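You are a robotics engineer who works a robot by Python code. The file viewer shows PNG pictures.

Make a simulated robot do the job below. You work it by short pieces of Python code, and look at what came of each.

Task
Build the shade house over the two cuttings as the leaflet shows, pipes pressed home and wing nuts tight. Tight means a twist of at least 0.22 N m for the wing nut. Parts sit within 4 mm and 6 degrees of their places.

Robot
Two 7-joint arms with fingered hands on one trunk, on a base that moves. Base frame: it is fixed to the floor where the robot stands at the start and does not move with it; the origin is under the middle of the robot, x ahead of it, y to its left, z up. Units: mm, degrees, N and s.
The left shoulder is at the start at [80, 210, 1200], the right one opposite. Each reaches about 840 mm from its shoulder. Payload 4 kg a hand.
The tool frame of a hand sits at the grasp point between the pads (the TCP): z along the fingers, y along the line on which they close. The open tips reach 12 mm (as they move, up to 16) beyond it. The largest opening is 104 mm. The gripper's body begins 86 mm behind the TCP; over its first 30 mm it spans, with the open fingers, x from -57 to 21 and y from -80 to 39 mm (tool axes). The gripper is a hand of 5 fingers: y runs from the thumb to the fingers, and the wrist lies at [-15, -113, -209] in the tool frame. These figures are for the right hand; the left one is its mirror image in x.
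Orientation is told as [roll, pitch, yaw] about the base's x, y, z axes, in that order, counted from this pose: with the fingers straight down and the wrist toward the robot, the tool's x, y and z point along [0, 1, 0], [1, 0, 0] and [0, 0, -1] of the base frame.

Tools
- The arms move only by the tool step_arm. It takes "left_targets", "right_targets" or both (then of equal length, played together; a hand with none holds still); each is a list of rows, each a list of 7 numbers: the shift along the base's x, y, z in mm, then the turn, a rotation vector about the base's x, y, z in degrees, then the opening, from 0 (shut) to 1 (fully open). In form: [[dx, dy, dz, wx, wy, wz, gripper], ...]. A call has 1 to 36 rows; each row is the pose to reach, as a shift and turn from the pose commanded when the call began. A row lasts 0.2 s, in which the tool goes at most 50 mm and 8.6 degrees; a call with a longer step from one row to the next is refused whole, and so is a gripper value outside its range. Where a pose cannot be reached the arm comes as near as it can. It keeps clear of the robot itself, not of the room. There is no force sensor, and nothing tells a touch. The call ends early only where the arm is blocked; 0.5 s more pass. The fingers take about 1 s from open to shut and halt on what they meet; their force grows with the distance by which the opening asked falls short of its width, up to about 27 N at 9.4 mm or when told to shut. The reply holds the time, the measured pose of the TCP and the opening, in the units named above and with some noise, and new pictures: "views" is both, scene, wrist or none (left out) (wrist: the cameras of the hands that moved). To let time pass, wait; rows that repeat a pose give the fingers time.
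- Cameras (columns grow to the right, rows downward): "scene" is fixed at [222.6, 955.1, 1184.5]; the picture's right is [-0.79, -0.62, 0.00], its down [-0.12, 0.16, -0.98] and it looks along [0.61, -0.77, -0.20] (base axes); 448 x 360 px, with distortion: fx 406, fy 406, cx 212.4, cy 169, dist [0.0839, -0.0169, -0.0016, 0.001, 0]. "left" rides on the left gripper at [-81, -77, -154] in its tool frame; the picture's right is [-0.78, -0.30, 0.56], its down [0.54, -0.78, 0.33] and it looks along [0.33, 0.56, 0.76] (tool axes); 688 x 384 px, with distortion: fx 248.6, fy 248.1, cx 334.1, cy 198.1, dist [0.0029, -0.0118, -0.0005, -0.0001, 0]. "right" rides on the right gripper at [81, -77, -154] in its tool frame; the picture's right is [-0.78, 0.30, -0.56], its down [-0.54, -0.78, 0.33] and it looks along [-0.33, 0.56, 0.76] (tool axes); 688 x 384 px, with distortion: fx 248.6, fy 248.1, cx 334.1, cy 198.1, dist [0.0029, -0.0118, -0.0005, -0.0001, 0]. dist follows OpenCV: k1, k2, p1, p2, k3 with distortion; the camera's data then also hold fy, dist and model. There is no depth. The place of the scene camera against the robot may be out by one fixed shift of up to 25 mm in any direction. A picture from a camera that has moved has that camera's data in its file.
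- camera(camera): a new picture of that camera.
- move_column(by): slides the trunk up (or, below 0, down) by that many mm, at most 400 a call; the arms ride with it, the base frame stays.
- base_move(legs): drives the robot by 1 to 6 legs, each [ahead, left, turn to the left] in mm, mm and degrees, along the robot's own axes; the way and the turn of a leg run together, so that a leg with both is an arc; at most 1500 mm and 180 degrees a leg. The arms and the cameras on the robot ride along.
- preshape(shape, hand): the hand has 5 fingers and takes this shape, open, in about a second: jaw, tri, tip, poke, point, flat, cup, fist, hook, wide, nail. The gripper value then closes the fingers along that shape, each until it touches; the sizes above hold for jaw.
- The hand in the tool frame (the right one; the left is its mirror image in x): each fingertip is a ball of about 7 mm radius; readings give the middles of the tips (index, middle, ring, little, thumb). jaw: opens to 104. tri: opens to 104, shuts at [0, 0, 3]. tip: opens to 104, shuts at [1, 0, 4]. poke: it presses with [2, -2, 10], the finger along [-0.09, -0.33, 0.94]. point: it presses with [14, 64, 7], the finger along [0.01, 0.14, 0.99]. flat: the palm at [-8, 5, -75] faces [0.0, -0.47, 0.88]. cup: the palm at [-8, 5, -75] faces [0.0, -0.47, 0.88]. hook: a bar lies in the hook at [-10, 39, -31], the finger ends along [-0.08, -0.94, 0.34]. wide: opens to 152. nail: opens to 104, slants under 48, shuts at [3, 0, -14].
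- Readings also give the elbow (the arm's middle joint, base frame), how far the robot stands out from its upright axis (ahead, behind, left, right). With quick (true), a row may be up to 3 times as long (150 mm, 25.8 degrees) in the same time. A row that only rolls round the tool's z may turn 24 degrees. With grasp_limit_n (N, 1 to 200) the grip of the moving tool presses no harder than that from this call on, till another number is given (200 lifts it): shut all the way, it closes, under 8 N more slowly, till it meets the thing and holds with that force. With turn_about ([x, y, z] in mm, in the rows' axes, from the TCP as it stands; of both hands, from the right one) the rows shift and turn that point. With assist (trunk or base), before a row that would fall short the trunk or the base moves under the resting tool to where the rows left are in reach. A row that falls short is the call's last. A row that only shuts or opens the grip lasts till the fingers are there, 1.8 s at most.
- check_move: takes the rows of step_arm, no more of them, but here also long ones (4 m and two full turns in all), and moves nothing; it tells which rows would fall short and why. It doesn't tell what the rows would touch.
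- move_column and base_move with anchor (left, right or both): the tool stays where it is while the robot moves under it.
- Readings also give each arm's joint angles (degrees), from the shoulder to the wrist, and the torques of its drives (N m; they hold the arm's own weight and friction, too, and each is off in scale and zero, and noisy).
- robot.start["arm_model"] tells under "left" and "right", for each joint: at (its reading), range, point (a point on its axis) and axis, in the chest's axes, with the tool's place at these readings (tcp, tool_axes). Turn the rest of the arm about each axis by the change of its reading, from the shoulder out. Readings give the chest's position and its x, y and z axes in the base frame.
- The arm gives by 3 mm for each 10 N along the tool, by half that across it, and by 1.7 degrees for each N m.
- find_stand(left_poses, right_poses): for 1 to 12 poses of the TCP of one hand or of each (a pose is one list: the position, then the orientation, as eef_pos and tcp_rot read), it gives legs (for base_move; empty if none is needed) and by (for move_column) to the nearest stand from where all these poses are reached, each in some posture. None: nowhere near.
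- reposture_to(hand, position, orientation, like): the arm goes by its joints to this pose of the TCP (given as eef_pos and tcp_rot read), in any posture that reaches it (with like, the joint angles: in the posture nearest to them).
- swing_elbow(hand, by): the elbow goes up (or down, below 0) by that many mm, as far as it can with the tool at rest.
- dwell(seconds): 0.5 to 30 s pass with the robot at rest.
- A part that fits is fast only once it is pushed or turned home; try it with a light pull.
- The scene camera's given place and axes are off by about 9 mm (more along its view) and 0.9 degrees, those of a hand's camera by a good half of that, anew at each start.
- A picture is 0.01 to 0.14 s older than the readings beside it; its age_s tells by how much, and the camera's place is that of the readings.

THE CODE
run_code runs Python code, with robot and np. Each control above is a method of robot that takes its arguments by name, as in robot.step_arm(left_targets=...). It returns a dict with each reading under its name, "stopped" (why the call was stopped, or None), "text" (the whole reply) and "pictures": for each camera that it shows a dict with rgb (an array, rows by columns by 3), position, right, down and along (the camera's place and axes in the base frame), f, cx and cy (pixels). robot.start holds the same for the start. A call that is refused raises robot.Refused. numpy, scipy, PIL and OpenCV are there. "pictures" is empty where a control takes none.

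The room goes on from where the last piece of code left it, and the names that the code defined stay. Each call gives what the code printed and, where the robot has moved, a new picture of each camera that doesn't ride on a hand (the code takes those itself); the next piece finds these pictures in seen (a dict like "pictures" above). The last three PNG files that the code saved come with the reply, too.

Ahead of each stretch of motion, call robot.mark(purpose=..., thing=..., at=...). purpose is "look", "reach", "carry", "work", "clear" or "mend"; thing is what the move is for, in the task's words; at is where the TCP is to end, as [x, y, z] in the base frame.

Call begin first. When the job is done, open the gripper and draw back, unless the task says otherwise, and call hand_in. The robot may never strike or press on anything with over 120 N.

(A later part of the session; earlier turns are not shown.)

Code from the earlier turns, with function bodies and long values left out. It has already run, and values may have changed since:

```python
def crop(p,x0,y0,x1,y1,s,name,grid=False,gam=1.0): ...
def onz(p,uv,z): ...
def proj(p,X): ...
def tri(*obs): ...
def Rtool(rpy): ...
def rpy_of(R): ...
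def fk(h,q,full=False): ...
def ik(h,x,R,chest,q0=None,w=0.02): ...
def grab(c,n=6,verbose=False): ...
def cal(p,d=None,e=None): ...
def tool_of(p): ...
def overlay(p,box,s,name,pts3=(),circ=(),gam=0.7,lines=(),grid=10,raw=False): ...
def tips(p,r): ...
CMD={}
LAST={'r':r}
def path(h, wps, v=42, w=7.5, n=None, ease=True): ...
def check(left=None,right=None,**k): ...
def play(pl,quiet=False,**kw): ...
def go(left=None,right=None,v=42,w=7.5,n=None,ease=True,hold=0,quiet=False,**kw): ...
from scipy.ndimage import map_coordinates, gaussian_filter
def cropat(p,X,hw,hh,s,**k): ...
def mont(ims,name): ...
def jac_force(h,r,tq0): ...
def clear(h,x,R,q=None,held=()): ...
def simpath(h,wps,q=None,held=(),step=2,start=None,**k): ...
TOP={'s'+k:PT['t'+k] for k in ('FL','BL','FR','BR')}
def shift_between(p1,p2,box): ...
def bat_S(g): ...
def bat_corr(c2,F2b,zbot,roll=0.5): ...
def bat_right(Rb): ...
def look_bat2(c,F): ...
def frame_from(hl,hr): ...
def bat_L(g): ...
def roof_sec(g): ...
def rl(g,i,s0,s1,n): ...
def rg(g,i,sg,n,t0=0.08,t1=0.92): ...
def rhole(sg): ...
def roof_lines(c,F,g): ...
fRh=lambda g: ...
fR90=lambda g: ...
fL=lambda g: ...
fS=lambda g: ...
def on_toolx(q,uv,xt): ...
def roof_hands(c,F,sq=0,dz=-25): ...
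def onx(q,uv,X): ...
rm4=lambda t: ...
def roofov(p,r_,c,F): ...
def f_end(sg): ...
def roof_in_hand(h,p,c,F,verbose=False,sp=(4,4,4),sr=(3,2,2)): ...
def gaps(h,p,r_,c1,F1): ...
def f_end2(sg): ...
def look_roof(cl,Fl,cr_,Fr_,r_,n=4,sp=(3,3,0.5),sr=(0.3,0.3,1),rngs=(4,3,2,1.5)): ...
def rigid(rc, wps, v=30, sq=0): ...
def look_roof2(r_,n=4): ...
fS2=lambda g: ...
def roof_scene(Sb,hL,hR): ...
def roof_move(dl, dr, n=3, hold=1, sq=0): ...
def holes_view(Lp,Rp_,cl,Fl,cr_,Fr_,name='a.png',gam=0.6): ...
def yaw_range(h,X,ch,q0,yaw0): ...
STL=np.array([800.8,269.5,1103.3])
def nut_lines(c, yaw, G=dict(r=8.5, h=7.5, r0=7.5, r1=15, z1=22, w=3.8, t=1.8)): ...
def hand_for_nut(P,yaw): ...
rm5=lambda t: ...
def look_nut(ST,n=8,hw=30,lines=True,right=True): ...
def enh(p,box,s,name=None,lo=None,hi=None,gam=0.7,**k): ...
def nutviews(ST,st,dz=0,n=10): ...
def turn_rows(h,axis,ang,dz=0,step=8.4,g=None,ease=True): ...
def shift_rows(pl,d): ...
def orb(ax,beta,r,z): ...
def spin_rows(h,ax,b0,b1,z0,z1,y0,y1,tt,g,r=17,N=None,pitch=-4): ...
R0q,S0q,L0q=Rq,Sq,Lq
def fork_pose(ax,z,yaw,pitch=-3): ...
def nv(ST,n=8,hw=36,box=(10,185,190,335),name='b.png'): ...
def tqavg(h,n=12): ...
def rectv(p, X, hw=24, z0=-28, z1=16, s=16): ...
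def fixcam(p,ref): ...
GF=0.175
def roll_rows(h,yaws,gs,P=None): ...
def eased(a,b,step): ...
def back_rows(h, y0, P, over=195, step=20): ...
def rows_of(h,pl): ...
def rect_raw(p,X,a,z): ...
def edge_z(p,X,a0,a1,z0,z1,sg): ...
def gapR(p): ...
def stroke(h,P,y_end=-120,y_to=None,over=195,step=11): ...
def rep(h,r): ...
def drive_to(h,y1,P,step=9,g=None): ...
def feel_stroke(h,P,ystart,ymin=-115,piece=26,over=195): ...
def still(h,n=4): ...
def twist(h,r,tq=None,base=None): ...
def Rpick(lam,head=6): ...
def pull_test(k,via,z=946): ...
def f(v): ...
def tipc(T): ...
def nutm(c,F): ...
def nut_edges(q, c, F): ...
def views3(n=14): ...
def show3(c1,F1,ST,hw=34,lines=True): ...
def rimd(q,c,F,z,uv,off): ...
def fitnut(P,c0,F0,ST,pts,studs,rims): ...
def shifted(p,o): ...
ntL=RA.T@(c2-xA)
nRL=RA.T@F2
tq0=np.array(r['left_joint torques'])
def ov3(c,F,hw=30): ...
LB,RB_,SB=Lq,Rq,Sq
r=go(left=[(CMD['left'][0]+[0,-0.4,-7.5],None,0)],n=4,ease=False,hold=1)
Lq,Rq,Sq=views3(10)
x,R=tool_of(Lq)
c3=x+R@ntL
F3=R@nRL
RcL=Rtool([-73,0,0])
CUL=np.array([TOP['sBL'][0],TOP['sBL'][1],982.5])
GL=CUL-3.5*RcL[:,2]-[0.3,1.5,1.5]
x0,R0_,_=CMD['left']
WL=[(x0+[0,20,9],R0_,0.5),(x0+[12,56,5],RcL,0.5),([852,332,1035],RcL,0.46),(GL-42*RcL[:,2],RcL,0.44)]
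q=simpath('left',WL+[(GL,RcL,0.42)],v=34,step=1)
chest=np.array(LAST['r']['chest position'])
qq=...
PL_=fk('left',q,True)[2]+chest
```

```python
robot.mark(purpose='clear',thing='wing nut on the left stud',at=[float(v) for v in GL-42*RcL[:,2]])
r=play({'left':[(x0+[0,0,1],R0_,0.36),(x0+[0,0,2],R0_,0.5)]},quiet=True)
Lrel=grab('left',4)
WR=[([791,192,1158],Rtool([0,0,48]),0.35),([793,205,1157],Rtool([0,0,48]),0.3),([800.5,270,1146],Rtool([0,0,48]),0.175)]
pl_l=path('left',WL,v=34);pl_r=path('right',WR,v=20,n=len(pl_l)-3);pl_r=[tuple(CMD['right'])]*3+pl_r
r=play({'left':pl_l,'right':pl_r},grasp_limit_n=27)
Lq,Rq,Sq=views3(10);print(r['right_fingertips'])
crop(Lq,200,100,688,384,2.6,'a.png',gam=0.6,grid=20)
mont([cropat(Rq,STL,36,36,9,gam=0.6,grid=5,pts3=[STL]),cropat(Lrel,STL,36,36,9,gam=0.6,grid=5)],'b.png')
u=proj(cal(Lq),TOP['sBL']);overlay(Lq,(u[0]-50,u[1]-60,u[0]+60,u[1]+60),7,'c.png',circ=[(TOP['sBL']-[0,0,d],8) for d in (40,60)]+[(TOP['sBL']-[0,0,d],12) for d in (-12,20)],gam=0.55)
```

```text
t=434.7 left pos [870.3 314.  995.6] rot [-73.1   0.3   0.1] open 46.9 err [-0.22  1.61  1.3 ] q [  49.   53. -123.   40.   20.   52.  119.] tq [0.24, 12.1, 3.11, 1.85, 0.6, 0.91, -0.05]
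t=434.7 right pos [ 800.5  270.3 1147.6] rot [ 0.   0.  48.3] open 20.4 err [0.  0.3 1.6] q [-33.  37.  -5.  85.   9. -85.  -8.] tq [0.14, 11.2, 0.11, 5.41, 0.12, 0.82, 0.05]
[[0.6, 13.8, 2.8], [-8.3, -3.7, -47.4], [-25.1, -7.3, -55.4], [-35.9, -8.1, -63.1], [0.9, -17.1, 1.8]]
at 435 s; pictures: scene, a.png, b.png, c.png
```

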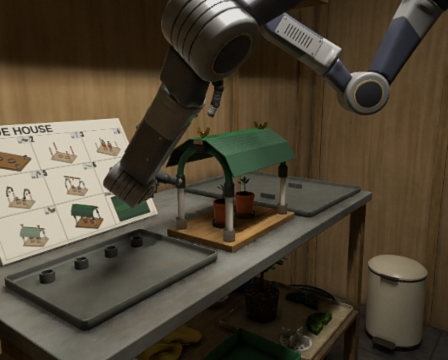

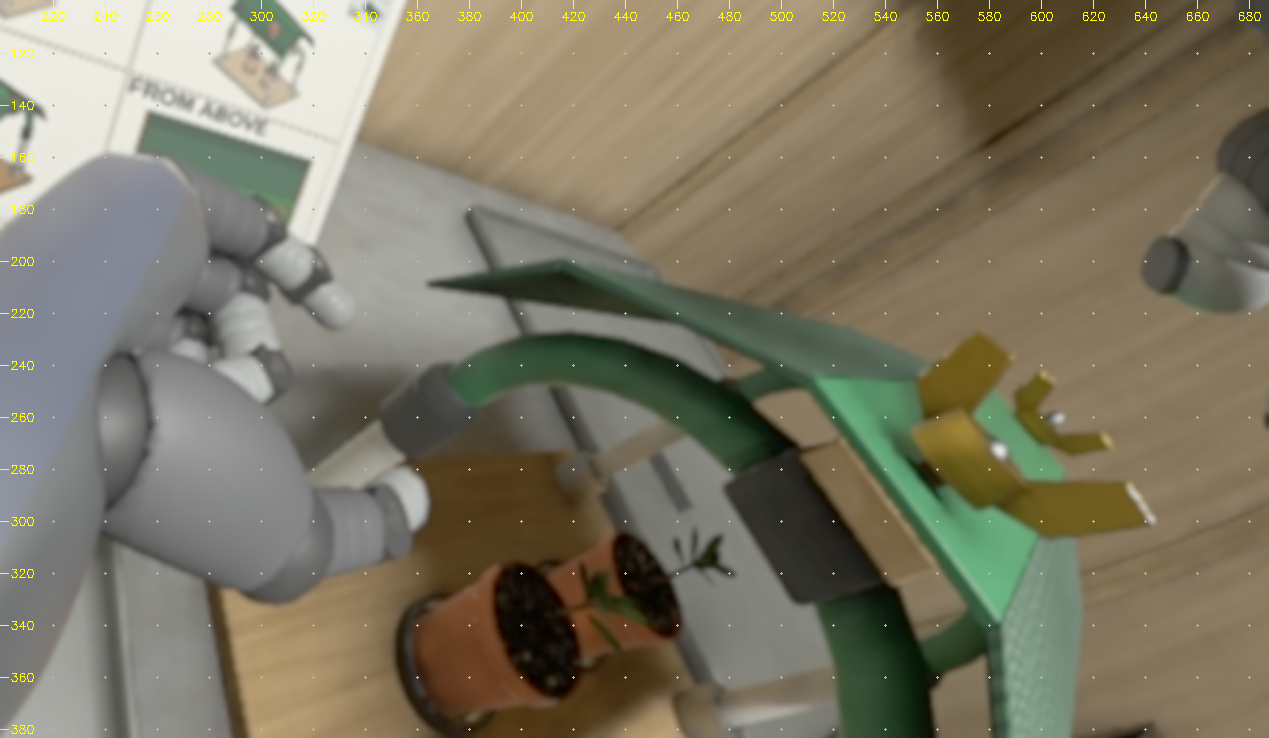

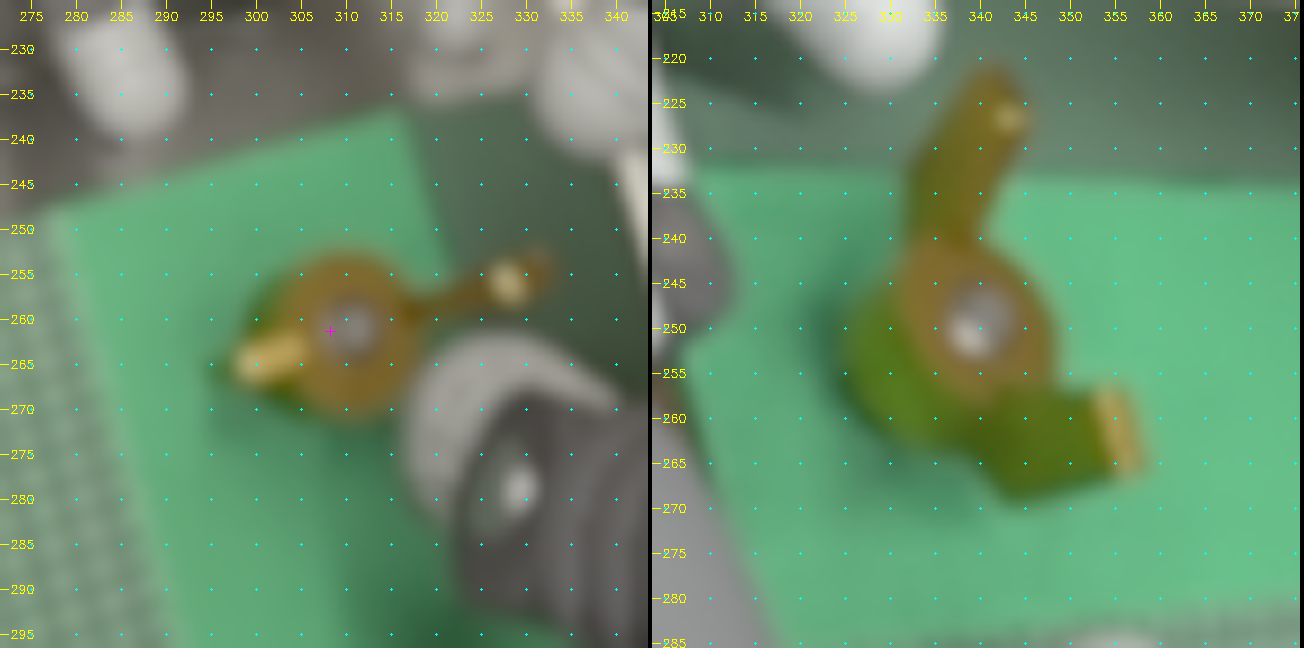

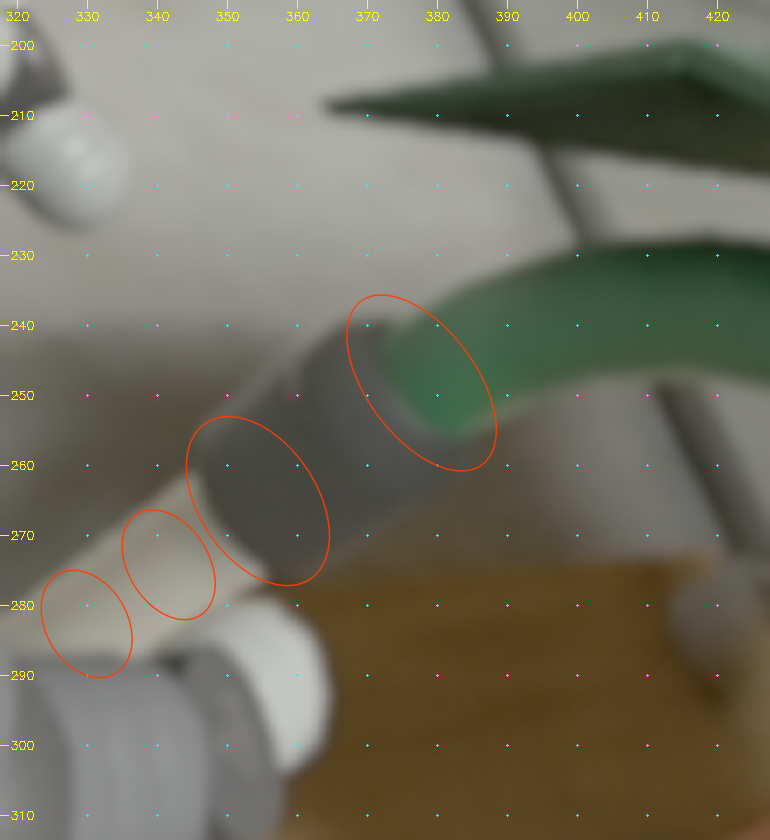

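```python
Rc=cal(Rq);w1=onz(Rc,(301.5,264.3),1112.5);w2=onz(Rc,(329.5,255.5),1112.5);print(onz(Rc,(310.7,261),1103.3),w1,w2,np.degrees(np.arctan2(*(w2-w1)[1::-1])))
print(tri((cal(Lq),(584.5,272)),(Rc,(310.7,261))))
Pg=np.array([801.6,269.6,1108.5])
robot.mark(purpose='reach',thing='wing nut on the left stud',at=[float(v) for v in Pg])
r=go(left=[(GL-15*RcL[:,2],RcL,0.42),(GL,RcL,0.36)],right=[(Pg+[0,0,20],Rtool([0,0,51]),GF),(Pg,Rtool([0,0,52]),GF)],n=5)
tql0=np.array(r['left_joint torques'])
r=go(left=[(None,None,0.0)],n=1,grasp_limit_n=14,quiet=True)
r=go(left=[(GL-[0,0,2],None,0.0)],n=1);print(r['left_fingertips'][0],r['left_fingertips'][4],jac_force('left',r,tql0))
Lq,Rq,Sq=views3(10);T=tips(Rq,r);print(T[0],T[4],(T[0]+T[4])/2,r['right_fingertips'][0],r['right_fingertips'][4])
XL=np.array([801.3,269.8,1102.5]);Lref2=Lq
mont([rectv(Lq,XL,hw=26),cropat(Rq,STL,36,36,9,gam=0.6,grid=5,pts3=[STL])],'a.png')
```

```text
[ 803.41  269.1  1103.3 ] [ 788.43  269.01 1112.5 ] [ 819.21  268.65 1112.5 ] -0.6751732012476024
(array([ 801.6,  269.2, 1104.2]), [1.1, 1.1])
t=436.2 left pos [870.1 272.6 982.7] rot [-73.1   0.3   0.1] open 33.6 err [-0.42  0.37  0.68] q [  46.   50. -120.   41.   20.   48.  116.] tq [0.15, 10.86, 2.9, 1.79, 0.48, 1.13, -0.04]
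t=436.2 right pos [ 800.3  270.8 1110.2] rot [ 0.  -0.2 51.9] open 20.1 err [-1.3  1.2  1.7] q [-32.  33.  -5.  82.  12. -79. -13.] tq [0.16, 11.31, 0.47, 5.6, 0.16, 0.76, 0.12]
t=438.2 left pos [871.7 273.2 982.6] rot [-73.2   0.2   0. ] open 17.7 err [1.18 0.97 2.58] q [  45.   50. -120.   40.   20.   49.  116.] tq [-0.31, 10.12, 2.73, 0.82, 0.37, 0.43, -0.08]
[0.4, 16.4, 4.2] [-0.1, -16.8, 2.4] [ 3.14 -1.45 -4.02]
[ 810.04  283.75 1105.93] [ 790.53  257.75 1105.62] [ 800.29  270.75 1105.77] [0.3, 16.1, 3.6] [-0.4, -16.4, 3.9]
at 438 s; pictures: scene, a.png
```

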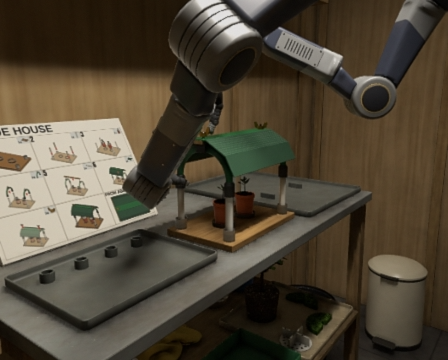

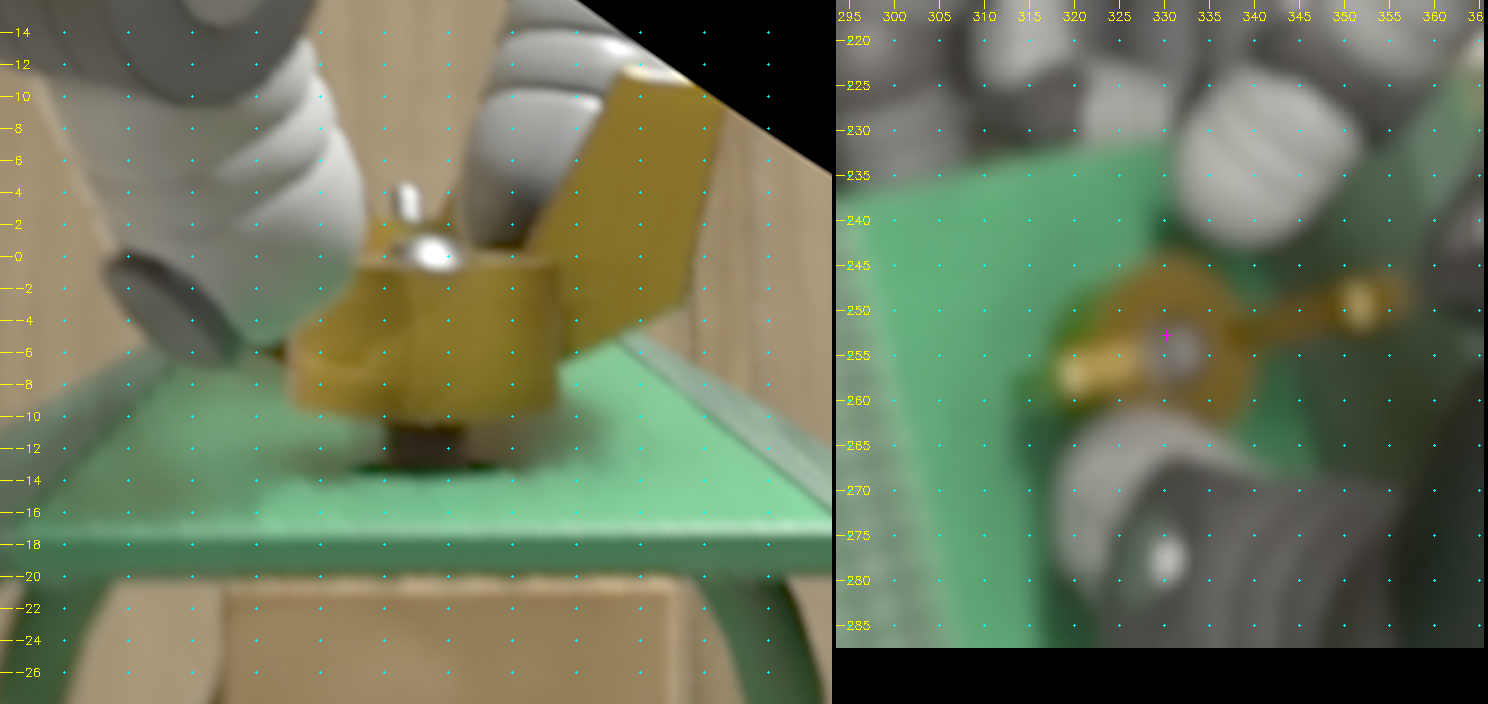

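```python
def gapL(p):
    p=fixcam(p,Lref2);hb=edge_z(p,XL,3.5,6.5,-16.5,-8.5,-1);bt=edge_z(p,XL,-8,10,-24,-18,1);return round(hb,2),round(bt,2),round(hb-bt,2)
print(gapL(Lq))
Pg=Pg+[0.4,-1.4,0]
robot.mark(purpose='work',thing='wing nut on the left stud',at=[float(v) for v in Pg])
ys=np.r_[47,eased(47,-70,11)];pl=roll_rows('right',ys,[GF]*len(ys),Pg)
c=robot.check_move(right_targets=rows_of('right',pl))['text'];print(c)
if 'every row' in c:
    r=play({'right':pl},grasp_limit_n=27);rep('right',r)
    Lq,Rq,Sq=views3(8);T=tips(Rq,r);print((T[0]+T[4])/2,gapL(Lq))
    mont([rectv(fixcam(Lq,Lref2),XL,hw=26),cropat(Rq,STL,36,36,9,gam=0.6,grid=5,pts3=[STL])],'a.png')
```

```text
(-13.64, -19.9, 6.27)
every row is in reach
right fingertips at the last pose, as now bent (base frame): [[807.0, 253.0, 1106.0], [792.0, 270.0, 1156.0], [775.0, 266.0, 1164.0], [764.0, 265.0, 1171.0], [795.0, 284.0, 1106.0]]
t=441.3 right pos [ 802.7  269.  1110.2] rot [ -0.1  -0.2 -70. ] open 15.2 err [0.7 0.8 1.7] q [ -54.   62.    8.   32.  -41. -111.  113.] tq [0.42, 14.53, -0.8, 5.79, -0.73, -0.32, 0.06]
-70.0 tq7 0.06 tq5,6 [-0.73, -0.32] idx [1.1, 14.0, 3.9] th [-0.8, -14.6, 2.1] open 15.2 err [0.7 0.8 1.7]
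[ 802.56  270.99 1107.01] (-15.65, -19.23, 3.59)
at 441 s; pictures: scene, a.png
```

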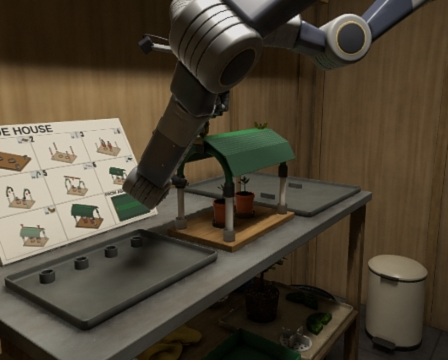

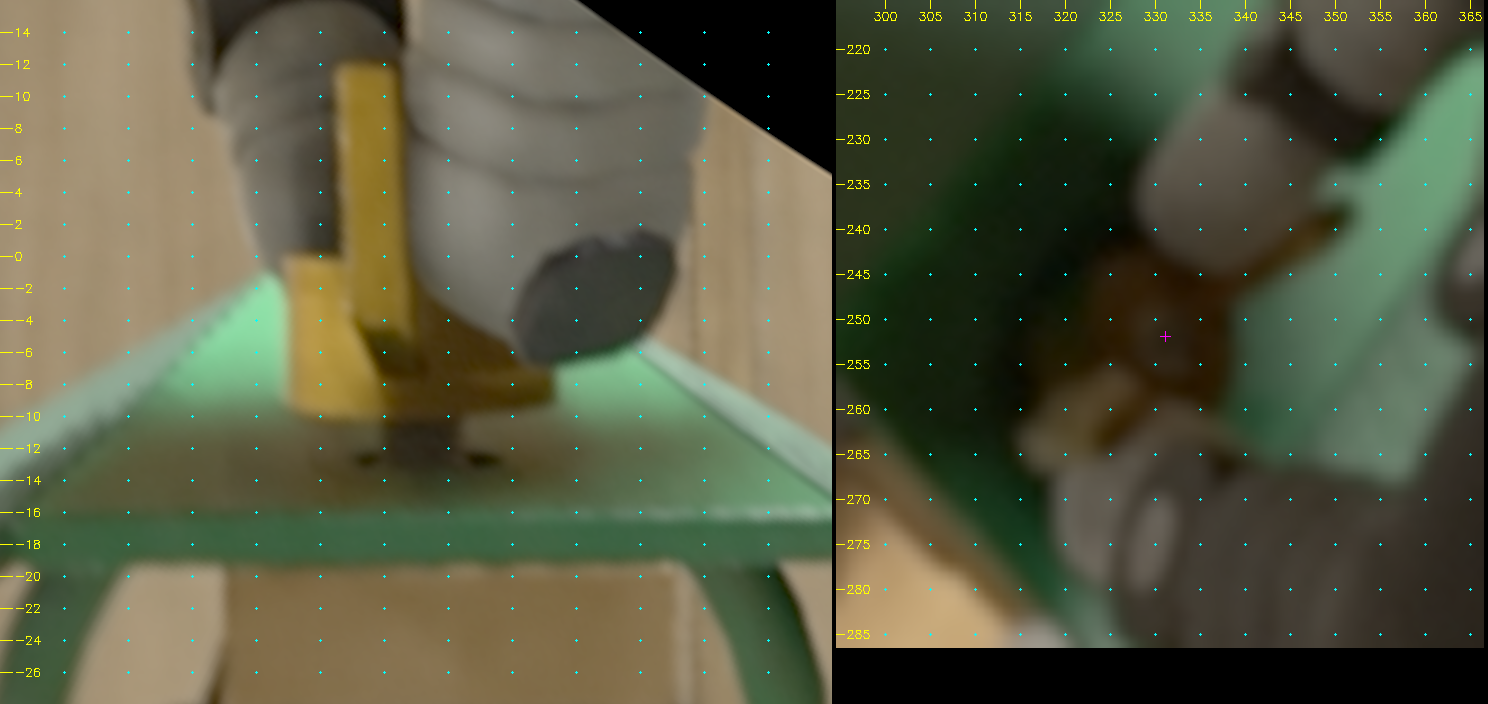

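```python
def edge_y(p,X,a0,a1,z0,z1):
    z=np.arange(z1,z0,-0.05);im=rect_raw(p,X,np.arange(a0,a1,0.25),z).mean(1);f=gaussian_filter(im[:,0]-im[:,2],5);g=-np.gradient(f);i=g.argmax()
    m=(np.abs(np.arange(len(z))-i)<18)*np.clip(g-0.4*g[i],0,None);return float((z*m).sum()/m.sum())
def gapL(p):
    p=fixcam(p,Lref2);hb=edge_y(p,XL,-6.5,-4,-15.5,-8);bt=edge_z(p,XL,-8,10,-24,-18,1);return round(hb,2),round(bt,2),round(hb-bt,2)
print(gapL(Lref2),gapL(Lq));Lp=Lq;TQR=[]
for i in range(2):
    Pg=Pg-[0,0,0.4];r=stroke('right',Pg,y_end=-70);Lq=grab('left',8);print('gap',gapL(Lq));TQR.append(r['right_joint torques'])
    if r['stopped'] or abs(r['right_joint torques'][6]-0.06)>0.15: break
Rq=grab('right',6)
mont([rectv(fixcam(Lp,Lref2),XL,hw=22),rectv(fixcam(Lq,Lref2),XL,hw=22)],'a.png')
```

```text
(-9.9, -19.9, 10.0) (-9.9, -19.23, 9.33)
t=447.9 right pos [ 800.8  269.  1108.8] rot [  0.2  -0.4 -69.9] open 15.9 err [-1.2  0.8  0.7] q [ -54.   62.    6.   32.  -40. -111.  113.] tq [0.12, 14.41, -1.03, 5.78, -0.77, -0.21, 0.05]
[0.7, 15.7, 4.0] [-2.0, -17.3, 2.3]
gap (-9.88, -18.6, 8.72)
t=454.5 right pos [ 800.7  269.2 1108.5] rot [ -0.3  -0.1 -69.7] open 18.5 err [-1.3  1.   0.8] q [ -54.   62.    7.   32.  -40. -111.  112.] tq [0.6, 14.97, -0.9, 5.36, -0.78, -0.34, 0.09]
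[0.7, 15.7, 4.0] [-2.0, -17.3, 2.3]
gap (-9.92, -18.41, 8.49)
at 454 s; pictures: scene, a.png
```

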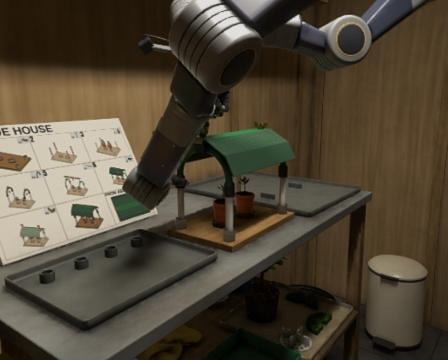

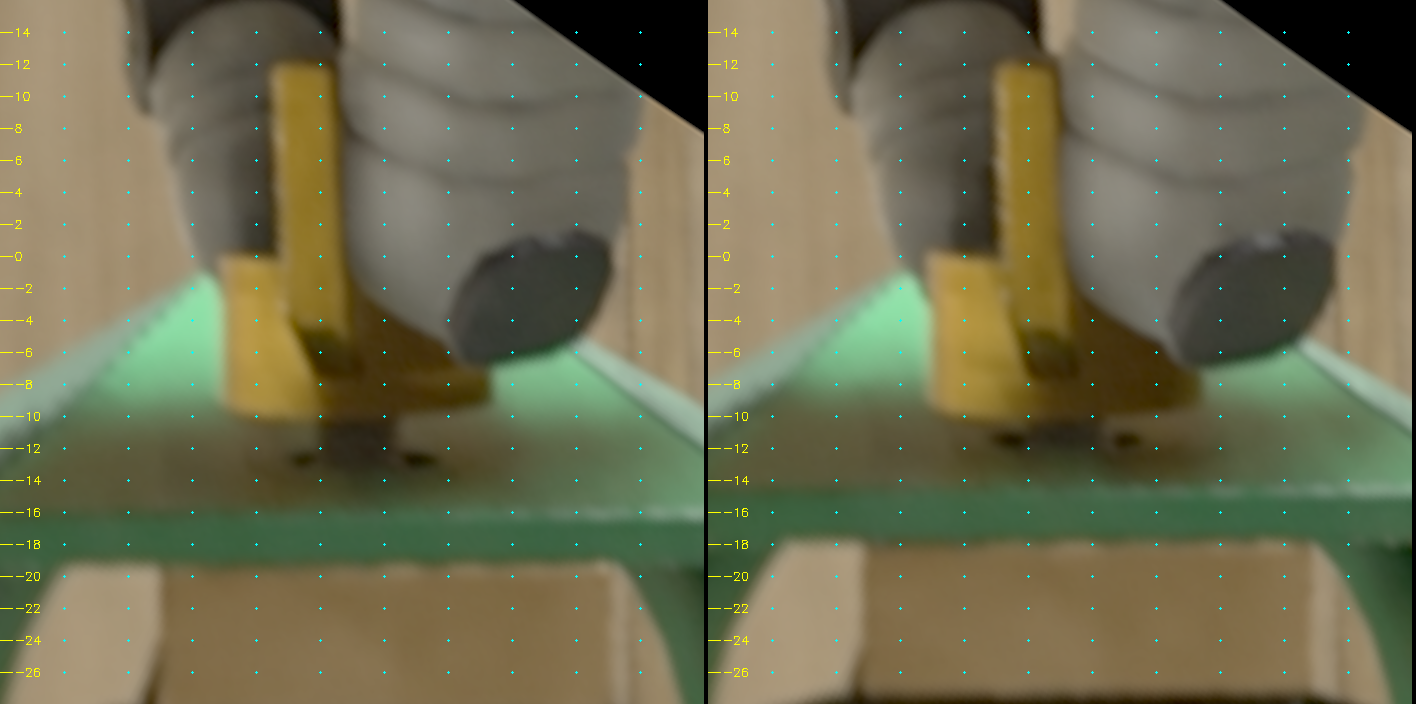

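```python
Sq=grab('scene',10)
for nm,bx in(('pot',(345,305,420,375)),('wall/table',(380,165,450,195)),('block',(490,275,545,335)),('right nut',(605,225,660,270)),('cuff',(320,228,358,268))):
    try: print(nm,shift_between(Lref2,Lq,bx))
    except Exception as e: print(nm,'x')
print(tool_of(Lref2)[0],tool_of(Lq)[0],r['left_eef_pos'],r['left_fingertips'][0],r['left_fingertips'][4],jac_force('left',r,tql0))
for nm,bx in(('FL',(222,178,238,200)),('FR',(275,160,290,182)),('board',(165,215,240,255)),('roof',(230,145,292,180))): print(nm,shift_between(S0q,Sq,bx))
mont([crop(Lref2,300,160,688,384,1.8,None,gam=0.6,grid=20),crop(Lq,300,160,688,384,1.8,None,gam=0.6,grid=20)],'a.png')
```

```text
pot [1.149999976158142, -0.3400000035762787]
wall/table [3.3399999141693115, -2.059999942779541]
block [0.14000000059604645, -9.460000038146973]
right nut x
cuff [3.880000114440918, -0.6499999761581421]
[869.71 274.96 982.44] [870.72 274.23 981.47] [872.0, 273.3, 981.3] [-1.7, 15.1, 4.0] [-1.8, -17.4, 3.5] [-0.4   0.03 -0.09]
FL [0.10999999940395355, -0.18000000715255737]
FR [-0.12999999523162842, -0.10000000149011612]
board [0.03999999910593033, 0.0]
roof [-0.029999999329447746, -0.3400000035762787]
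at 454 s; pictures: a.png
```

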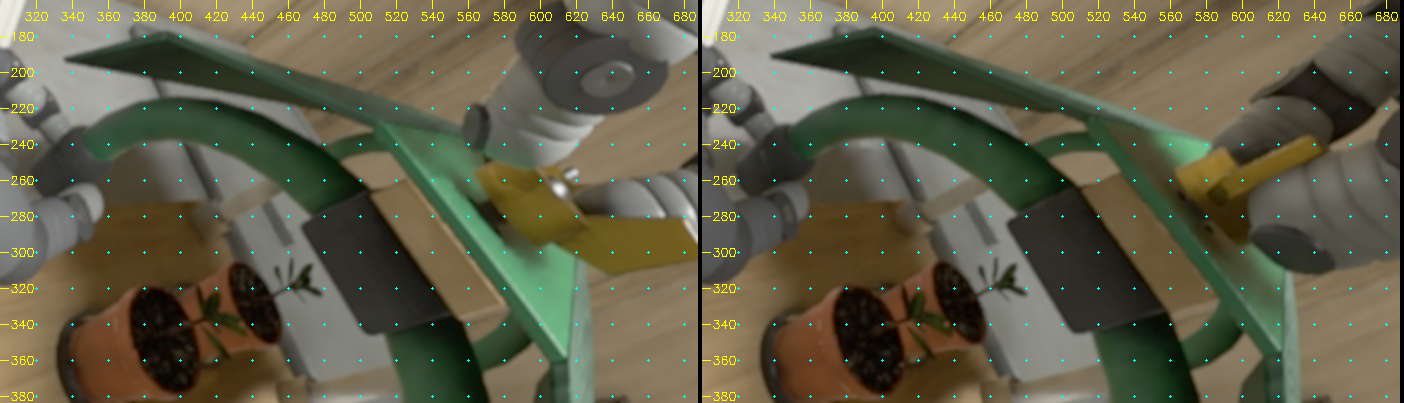

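```python
def gapL(p):
    p=fixcam(p,Lref2);hb=edge_y(p,XL,-6.5,-4,-14,-7);bt=edge_z(p,XL,-8,10,-23,-16,1);return round(hb,2),round(bt,2),round(hb-bt,2)
print(gapL(Lq));Lp=Lq;Pg=Pg+[0.5,0,0]
for i in range(3):
    Pg=Pg-[0,0,0.55];r=stroke('right',Pg,y_end=-70);Lq=grab('left',8);g=gapL(Lq);print('gap',g);TQR.append(r['right_joint torques'])
    if r['stopped'] or abs(r['right_joint torques'][6]-0.06)>0.13 or g[2]<6.9: break
Rq=grab('right',6)
mont([rectv(fixcam(Lp,Lref2),XL,hw=22),rectv(fixcam(Lq,Lref2),XL,hw=22)],'a.png')
```

```text
(-9.92, -17.78, 7.85)
t=461.1 right pos [ 802.4  268.1 1108.4] rot [ -0.2  -0.4 -69.8] open 18.1 err [-0.1  -0.1   1.25] q [ -54.   62.    6.   32.  -40. -111.  113.] tq [0.78, 14.51, -0.74, 5.72, -0.79, -0.28, 0.08]
[1.2, 15.7, 2.8] [-2.2, -17.0, 2.5]
gap (-10.27, -17.83, 7.56)
t=467.8 right pos [ 801.8  269.7 1108.3] rot [ -0.3  -0.1 -69.7] open 18.0 err [-0.7  1.5  1.7] q [ -54.   62.    8.   31.  -40. -111.  113.] tq [0.47, 14.55, -0.88, 5.82, -0.76, -0.22, 0.11]
[-0.6, 16.5, 3.5] [-0.7, -17.0, 3.5]
gap (-10.94, -18.06, 7.12)
t=474.5 right pos [ 801.5  268.5 1107.5] rot [  0.1  -0.4 -70. ] open 18.1 err [-1.    0.3   1.45] q [ -54.   62.    7.   31.  -40. -111.  113.] tq [0.72, 14.64, -0.74, 5.21, -0.66, -0.15, 0.1]
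[-0.2, 14.1, 4.3] [-2.1, -15.1, 1.6]
gap (-11.31, -18.03, 6.72)
at 474 s; pictures: scene, a.png
```

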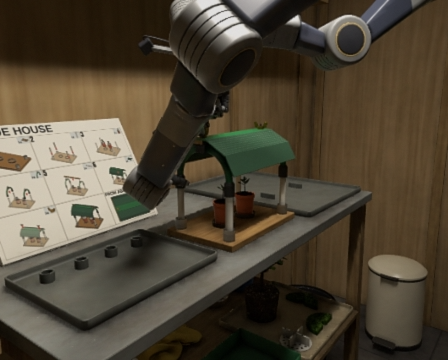

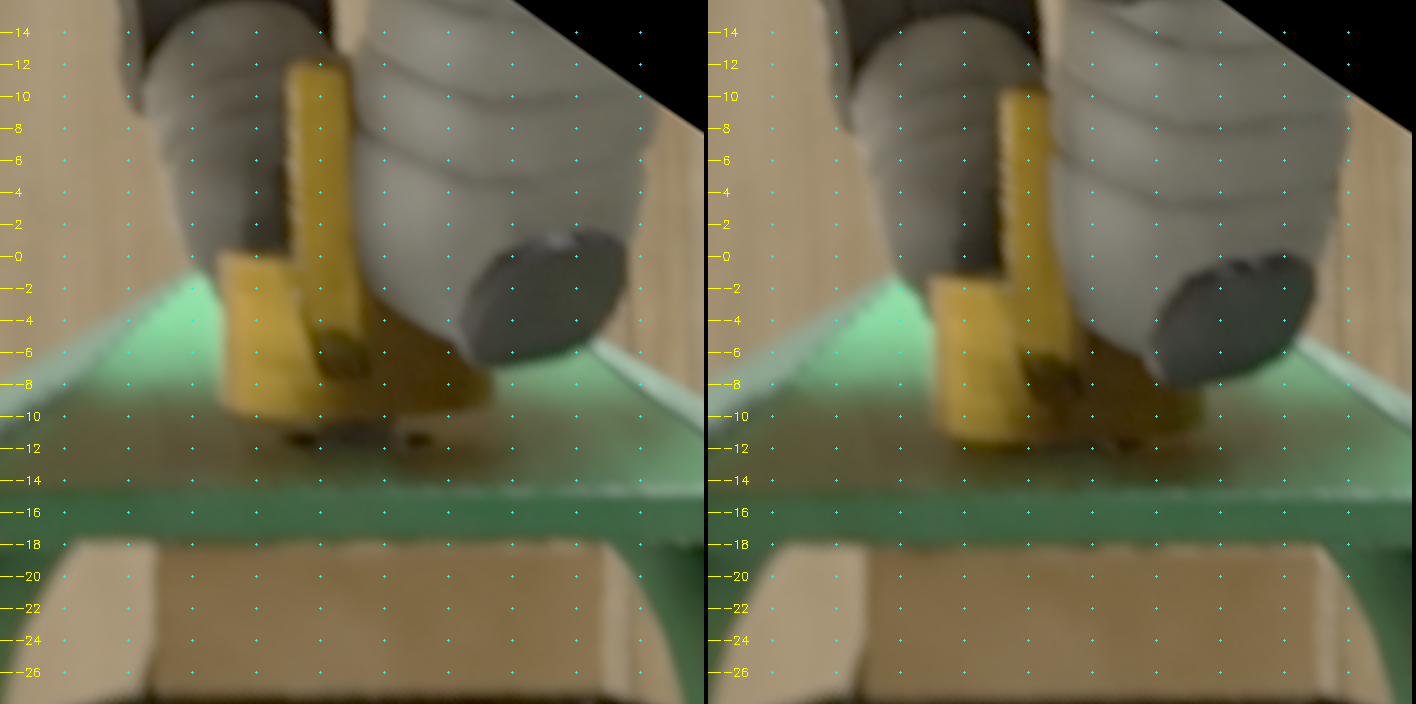

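```python
LOG=[]
def feel_stroke(h,P,ys_stop,over=195,lim=0.15,base=None,Tmax=0.2):
    y0=rpy_of(CMD[h][1])[2];pl=back_rows(h,y0,P,over)[:-1];ys=eased(y0+over,ys_stop[0],11);pl+=roll_rows(h,ys,[GF]*len(ys),P)
    c=robot.check_move(**{h+'_targets':rows_of(h,pl)})['text'];assert 'every row' in c,c
    r=play({h:pl},quiet=True)
    for y in list(ys_stop[1:])+[None]:
        d,t7=rep(h,r);LOG.append((r[h+'_tcp_rot'][2],r[h+'_joint torques'][4:]));T_=twist(h,r,base=base) if base else 0
        if y is None or r['stopped'] or abs(d)>5 or (T_>Tmax if base else abs(t7-0.07)>lim): break
        r=drive_to(h,y,P,step=10)
    return r
Lp=Lq;Pg=Pg-[0,0,0.4];STOPS=[85,54,23,-8,-39,-70]
r=feel_stroke('right',Pg,STOPS);Lq=grab('left',8);print(gapL(Lq))
mont([rectv(fixcam(Lp,Lref2),XL,hw=22),rectv(fixcam(Lq,Lref2),XL,hw=22)],'a.png')
```

```text
85.3 tq7 0.06 tq5,6 [-0.07, -0.02] idx [-0.2, 14.1, 4.3] th [-0.2, -11.3, 0.7] open 16.5 err [-0.5  1.3  2.7]
54.0 tq7 0.14 tq5,6 [0.31, 0.6] idx [0.0, 16.2, 3.4] th [-0.4, -21.2, 4.4] open 17.5 err [-0.2  0.3  0.9]
23.0 tq7 0.15 tq5,6 [-0.33, 0.87] idx [0.1, 15.7, 4.0] th [-0.1, -16.7, 2.9] open 18.4 err [-0.9 -0.6  0.9]
-7.8 tq7 0.07 tq5,6 [-0.66, 0.7] idx [0.1, 15.7, 4.0] th [-0.1, -16.7, 2.9] open 18.4 err [-1.  -1.   0.6]
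-38.7 tq7 0.15 tq5,6 [-0.88, 0.34] idx [0.1, 15.7, 4.0] th [-1.1, -16.6, 2.9] open 16.3 err [-1.1 -0.8  1. ]
-70.1 tq7 0.12 tq5,6 [-0.82, -0.16] idx [-0.8, 16.2, 5.6] th [0.6, -16.9, 2.5] open 17.4 err [-0.8 -0.8  0.4]
(-11.29, -17.19, 5.89)
at 485 s; pictures: scene, a.png
```

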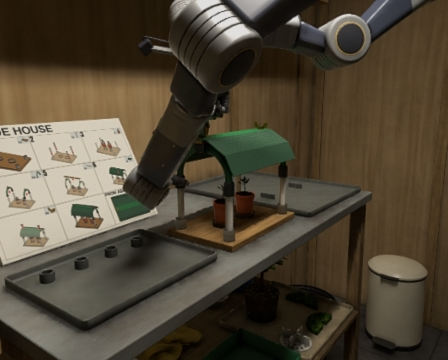

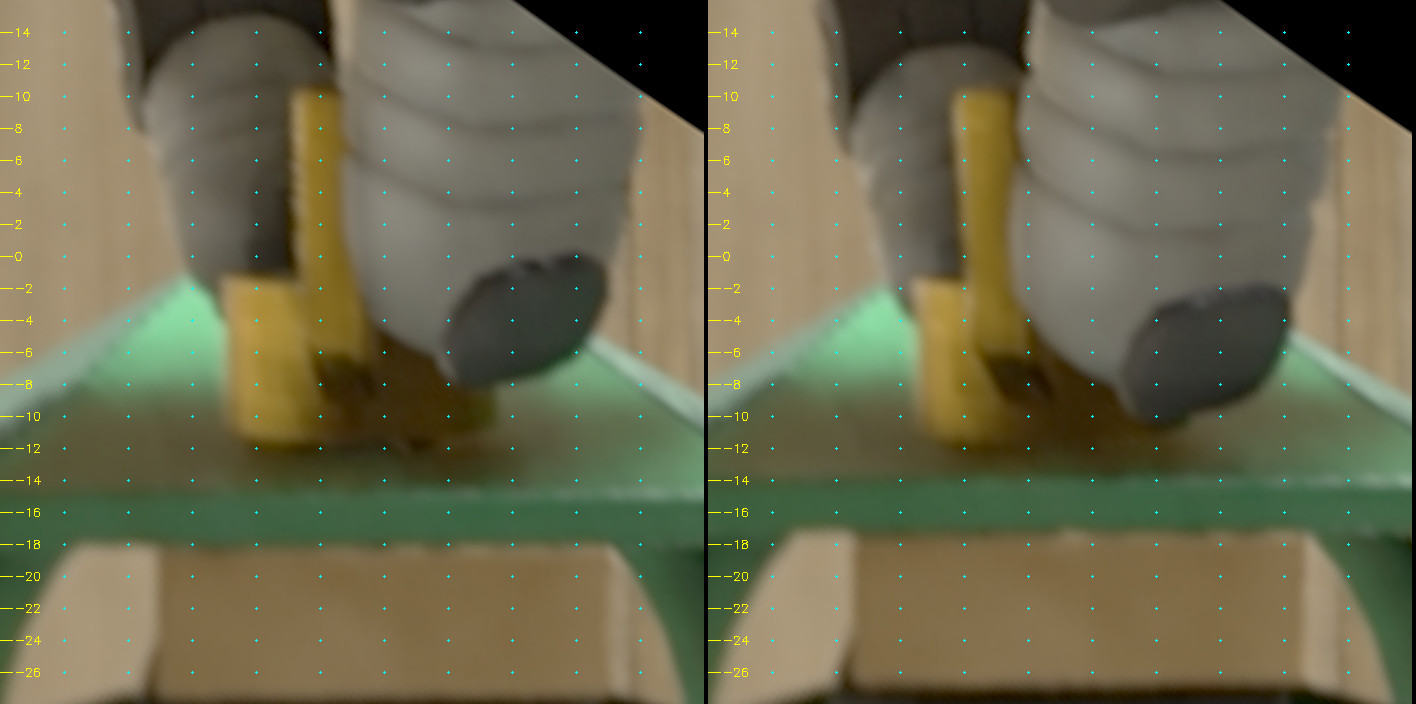

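```python
BR_={120:(0.8,-0.2,0.09),85:(0.5,0.3,0.1),54:(0.25,0.7,0.11),23:(-0.33,0.87,0.11),-8:(-0.66,0.7,0.1),-39:(-0.85,0.34,0.11),-70:(-0.76,-0.23,0.09)}
print(LAST['r']['left_eef_pos'],LAST['r']['left_tcp_rot'],LAST['r']['left_fingertips'][0],LAST['r']['left_fingertips'][4],LAST['r']['left_opening'])
Lp=Lq;Pg=Pg+[0.3,0.6,1.2];STOPS=[85,54,23,-8,-39,-70]
r=feel_stroke('right',Pg,STOPS,base=BR_,Tmax=0.17);Lq=grab('left',8);print(gapL(Lq));Rq=grab('right',8)
mont([rectv(fixcam(Lp,Lref2),XL,hw=22),rectv(fixcam(Lq,Lref2),XL,hw=22)],'a.png')
enh(Rq,(296,214,366,290),9,'b.png')
```

```text
[872.0, 273.0, 981.3] [-73.1, 0.4, 0.1] [-2.1, 14.5, 4.0] [-1.8, -17.4, 3.5] 17.9
85.2 tq7 -0.01 tq5,6 [0.34, 0.53] idx [2.0, 10.9, 3.1] th [0.0, -11.6, 0.6] open 15.8 err [ 0.2 -0.4  1.7]
   twist -0.08 +-0.05 F [ 1.4  0.  -0. ]
54.2 tq7 0.07 tq5,6 [0.22, 0.75] idx [1.2, 15.5, 4.1] th [-1.7, -15.8, 2.7] open 18.2 err [ 0.1 -0.2  1.4]
   twist -0.04 +-0.05 F [0.3 0.  0. ]
23.1 tq7 0.17 tq5,6 [-0.04, 0.59] idx [0.4, 15.7, 3.7] th [-1.7, -15.8, 2.7] open 18.4 err [-1.1  0.8  1.1]
   twist 0.07 +-0.05 F [-1.8  0.1 -0.2]
-7.7 tq7 0.11 tq5,6 [-0.54, 0.69] idx [0.4, 15.7, 3.7] th [-2.1, -17.1, 3.1] open 18.8 err [-0.7  0.3  1. ]
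   twist 0.01 +-0.05 F [-0.4  0.3 -0.1]
-39.0 tq7 0.09 tq5,6 [-0.66, 0.24] idx [0.4, 15.7, 3.7] th [-0.8, -17.0, 2.8] open 18.8 err [-1.4  0.3  0.9]
   twist 0.00 +-0.05 F [-0.9  0.3 -0.1]
-69.9 tq7 0.12 tq5,6 [-0.74, -0.1] idx [0.4, 15.7, 3.7] th [-1.9, -16.6, 3.0] open 18.8 err [-1.   0.3  0.9]
   twist 0.02 +-0.06 F [ 0.3  0.5 -0. ]
(-11.97, -17.59, 5.62)
at 495 s; pictures: scene, a.png, b.png
```

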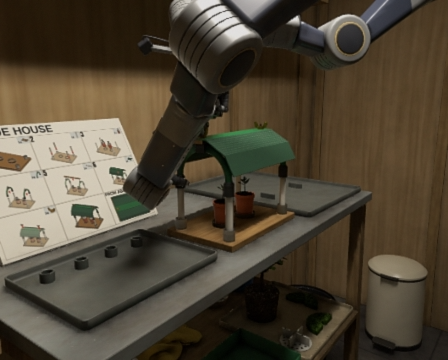

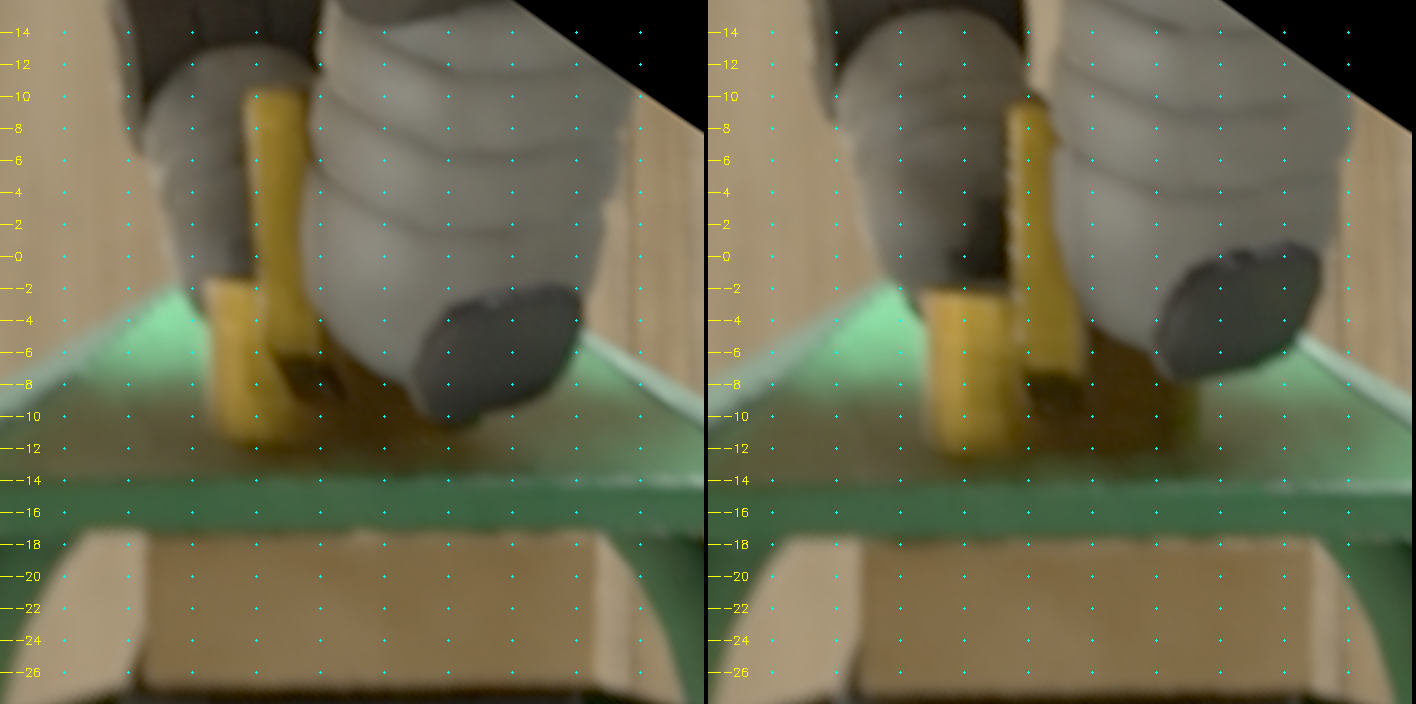

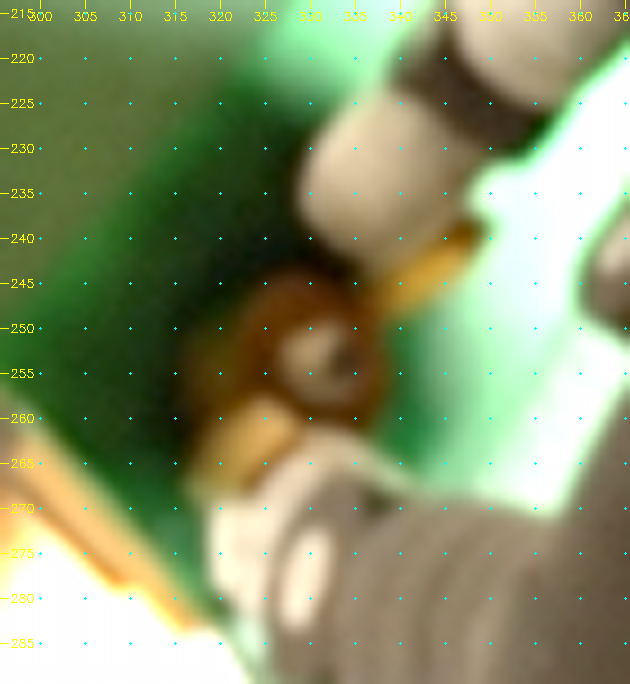

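```python
BR_={120:(0.7,0.0,0.06),85:(0.35,0.45,0.06),54:(0.25,0.7,0.1),23:(-0.2,0.75,0.12),-8:(-0.6,0.7,0.1),-39:(-0.77,0.3,0.11),-70:(-0.76,-0.2,0.1)}
Lp=Lq;Pg=Pg+[0,0,-0.3];STOPS=[80,54,30,8,-14,-34,-52,-70]
r=feel_stroke('right',Pg,STOPS,base=BR_,Tmax=0.3);Lq=grab('left',8);print(gapL(Lq));Rq=grab('right',8)
mont([rectv(fixcam(Lp,Lref2),XL,hw=22),rectv(fixcam(Lq,Lref2),XL,hw=22)],'a.png')
enh(Rq,(296,214,366,290),9,'b.png')
```

```text
79.8 tq7 0.0 tq5,6 [0.13, 1.09] idx [0.6, 11.2, 2.2] th [-0.4, -15.6, 3.9] open 16.6 err [0.8 0.2 2.2]
   twist -0.00 +-0.05 F [2.5 0.9 0.1]
54.0 tq7 0.12 tq5,6 [0.6, 0.55] idx [-0.7, 19.7, 4.1] th [-1.9, -18.4, 3.4] open 22.4 err [-0.3  1.2  1.4]
   twist -0.04 +-0.05 F [-1.3  0.7 -0. ]
30.1 tq7 0.17 tq5,6 [-0.07, 0.76] idx [0.6, 14.7, 4.1] th [0.0, -17.0, 3.4] open 17.9 err [-0.7  0.8  1.9]
   twist 0.06 +-0.05 F [-0.1  0.2  0. ]
7.9 tq7 0.09 tq5,6 [-0.55, 1.03] idx [0.2, 15.1, 3.0] th [0.0, -17.0, 3.4] open 20.5 err [-0.3  0.8  0.5]
   twist -0.06 +-0.05 F [1.5 0.4 0.2]
-13.9 tq7 0.16 tq5,6 [-0.63, 0.93] idx [0.2, 17.7, 4.8] th [-1.0, -16.8, 2.2] open 18.9 err [-0.4  0.8  0.5]
   twist 0.01 +-0.05 F [0.9 1.  0.1]
-33.9 tq7 0.3 tq5,6 [-0.91, 0.75] idx [0.2, 17.7, 4.8] th [-0.8, -17.1, 3.2] open 19.5 err [-0.4  0.6  0.7]
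   twist 0.14 +-0.05 F [1.8 1.  0.2]
-51.6 tq7 0.31 tq5,6 [-0.63, 0.63] idx [0.2, 17.7, 4.8] th [-0.8, -17.1, 3.2] open 17.6 err [-0.7  0.6  0.5]
   twist 0.16 +-0.05 F [ 1.3  2.4 -0.1]
-69.5 tq7 0.4 tq5,6 [-0.72, 0.56] idx [0.2, 17.7, 4.8] th [-0.8, -17.1, 3.2] open 18.5 err [-0.9 -0.6  2.8]
   twist 0.26 +-0.06 F [ 2.4  3.  -0.2]
(-12.49, -18.33, 5.83)
at 506 s; pictures: scene, a.png, b.png
```

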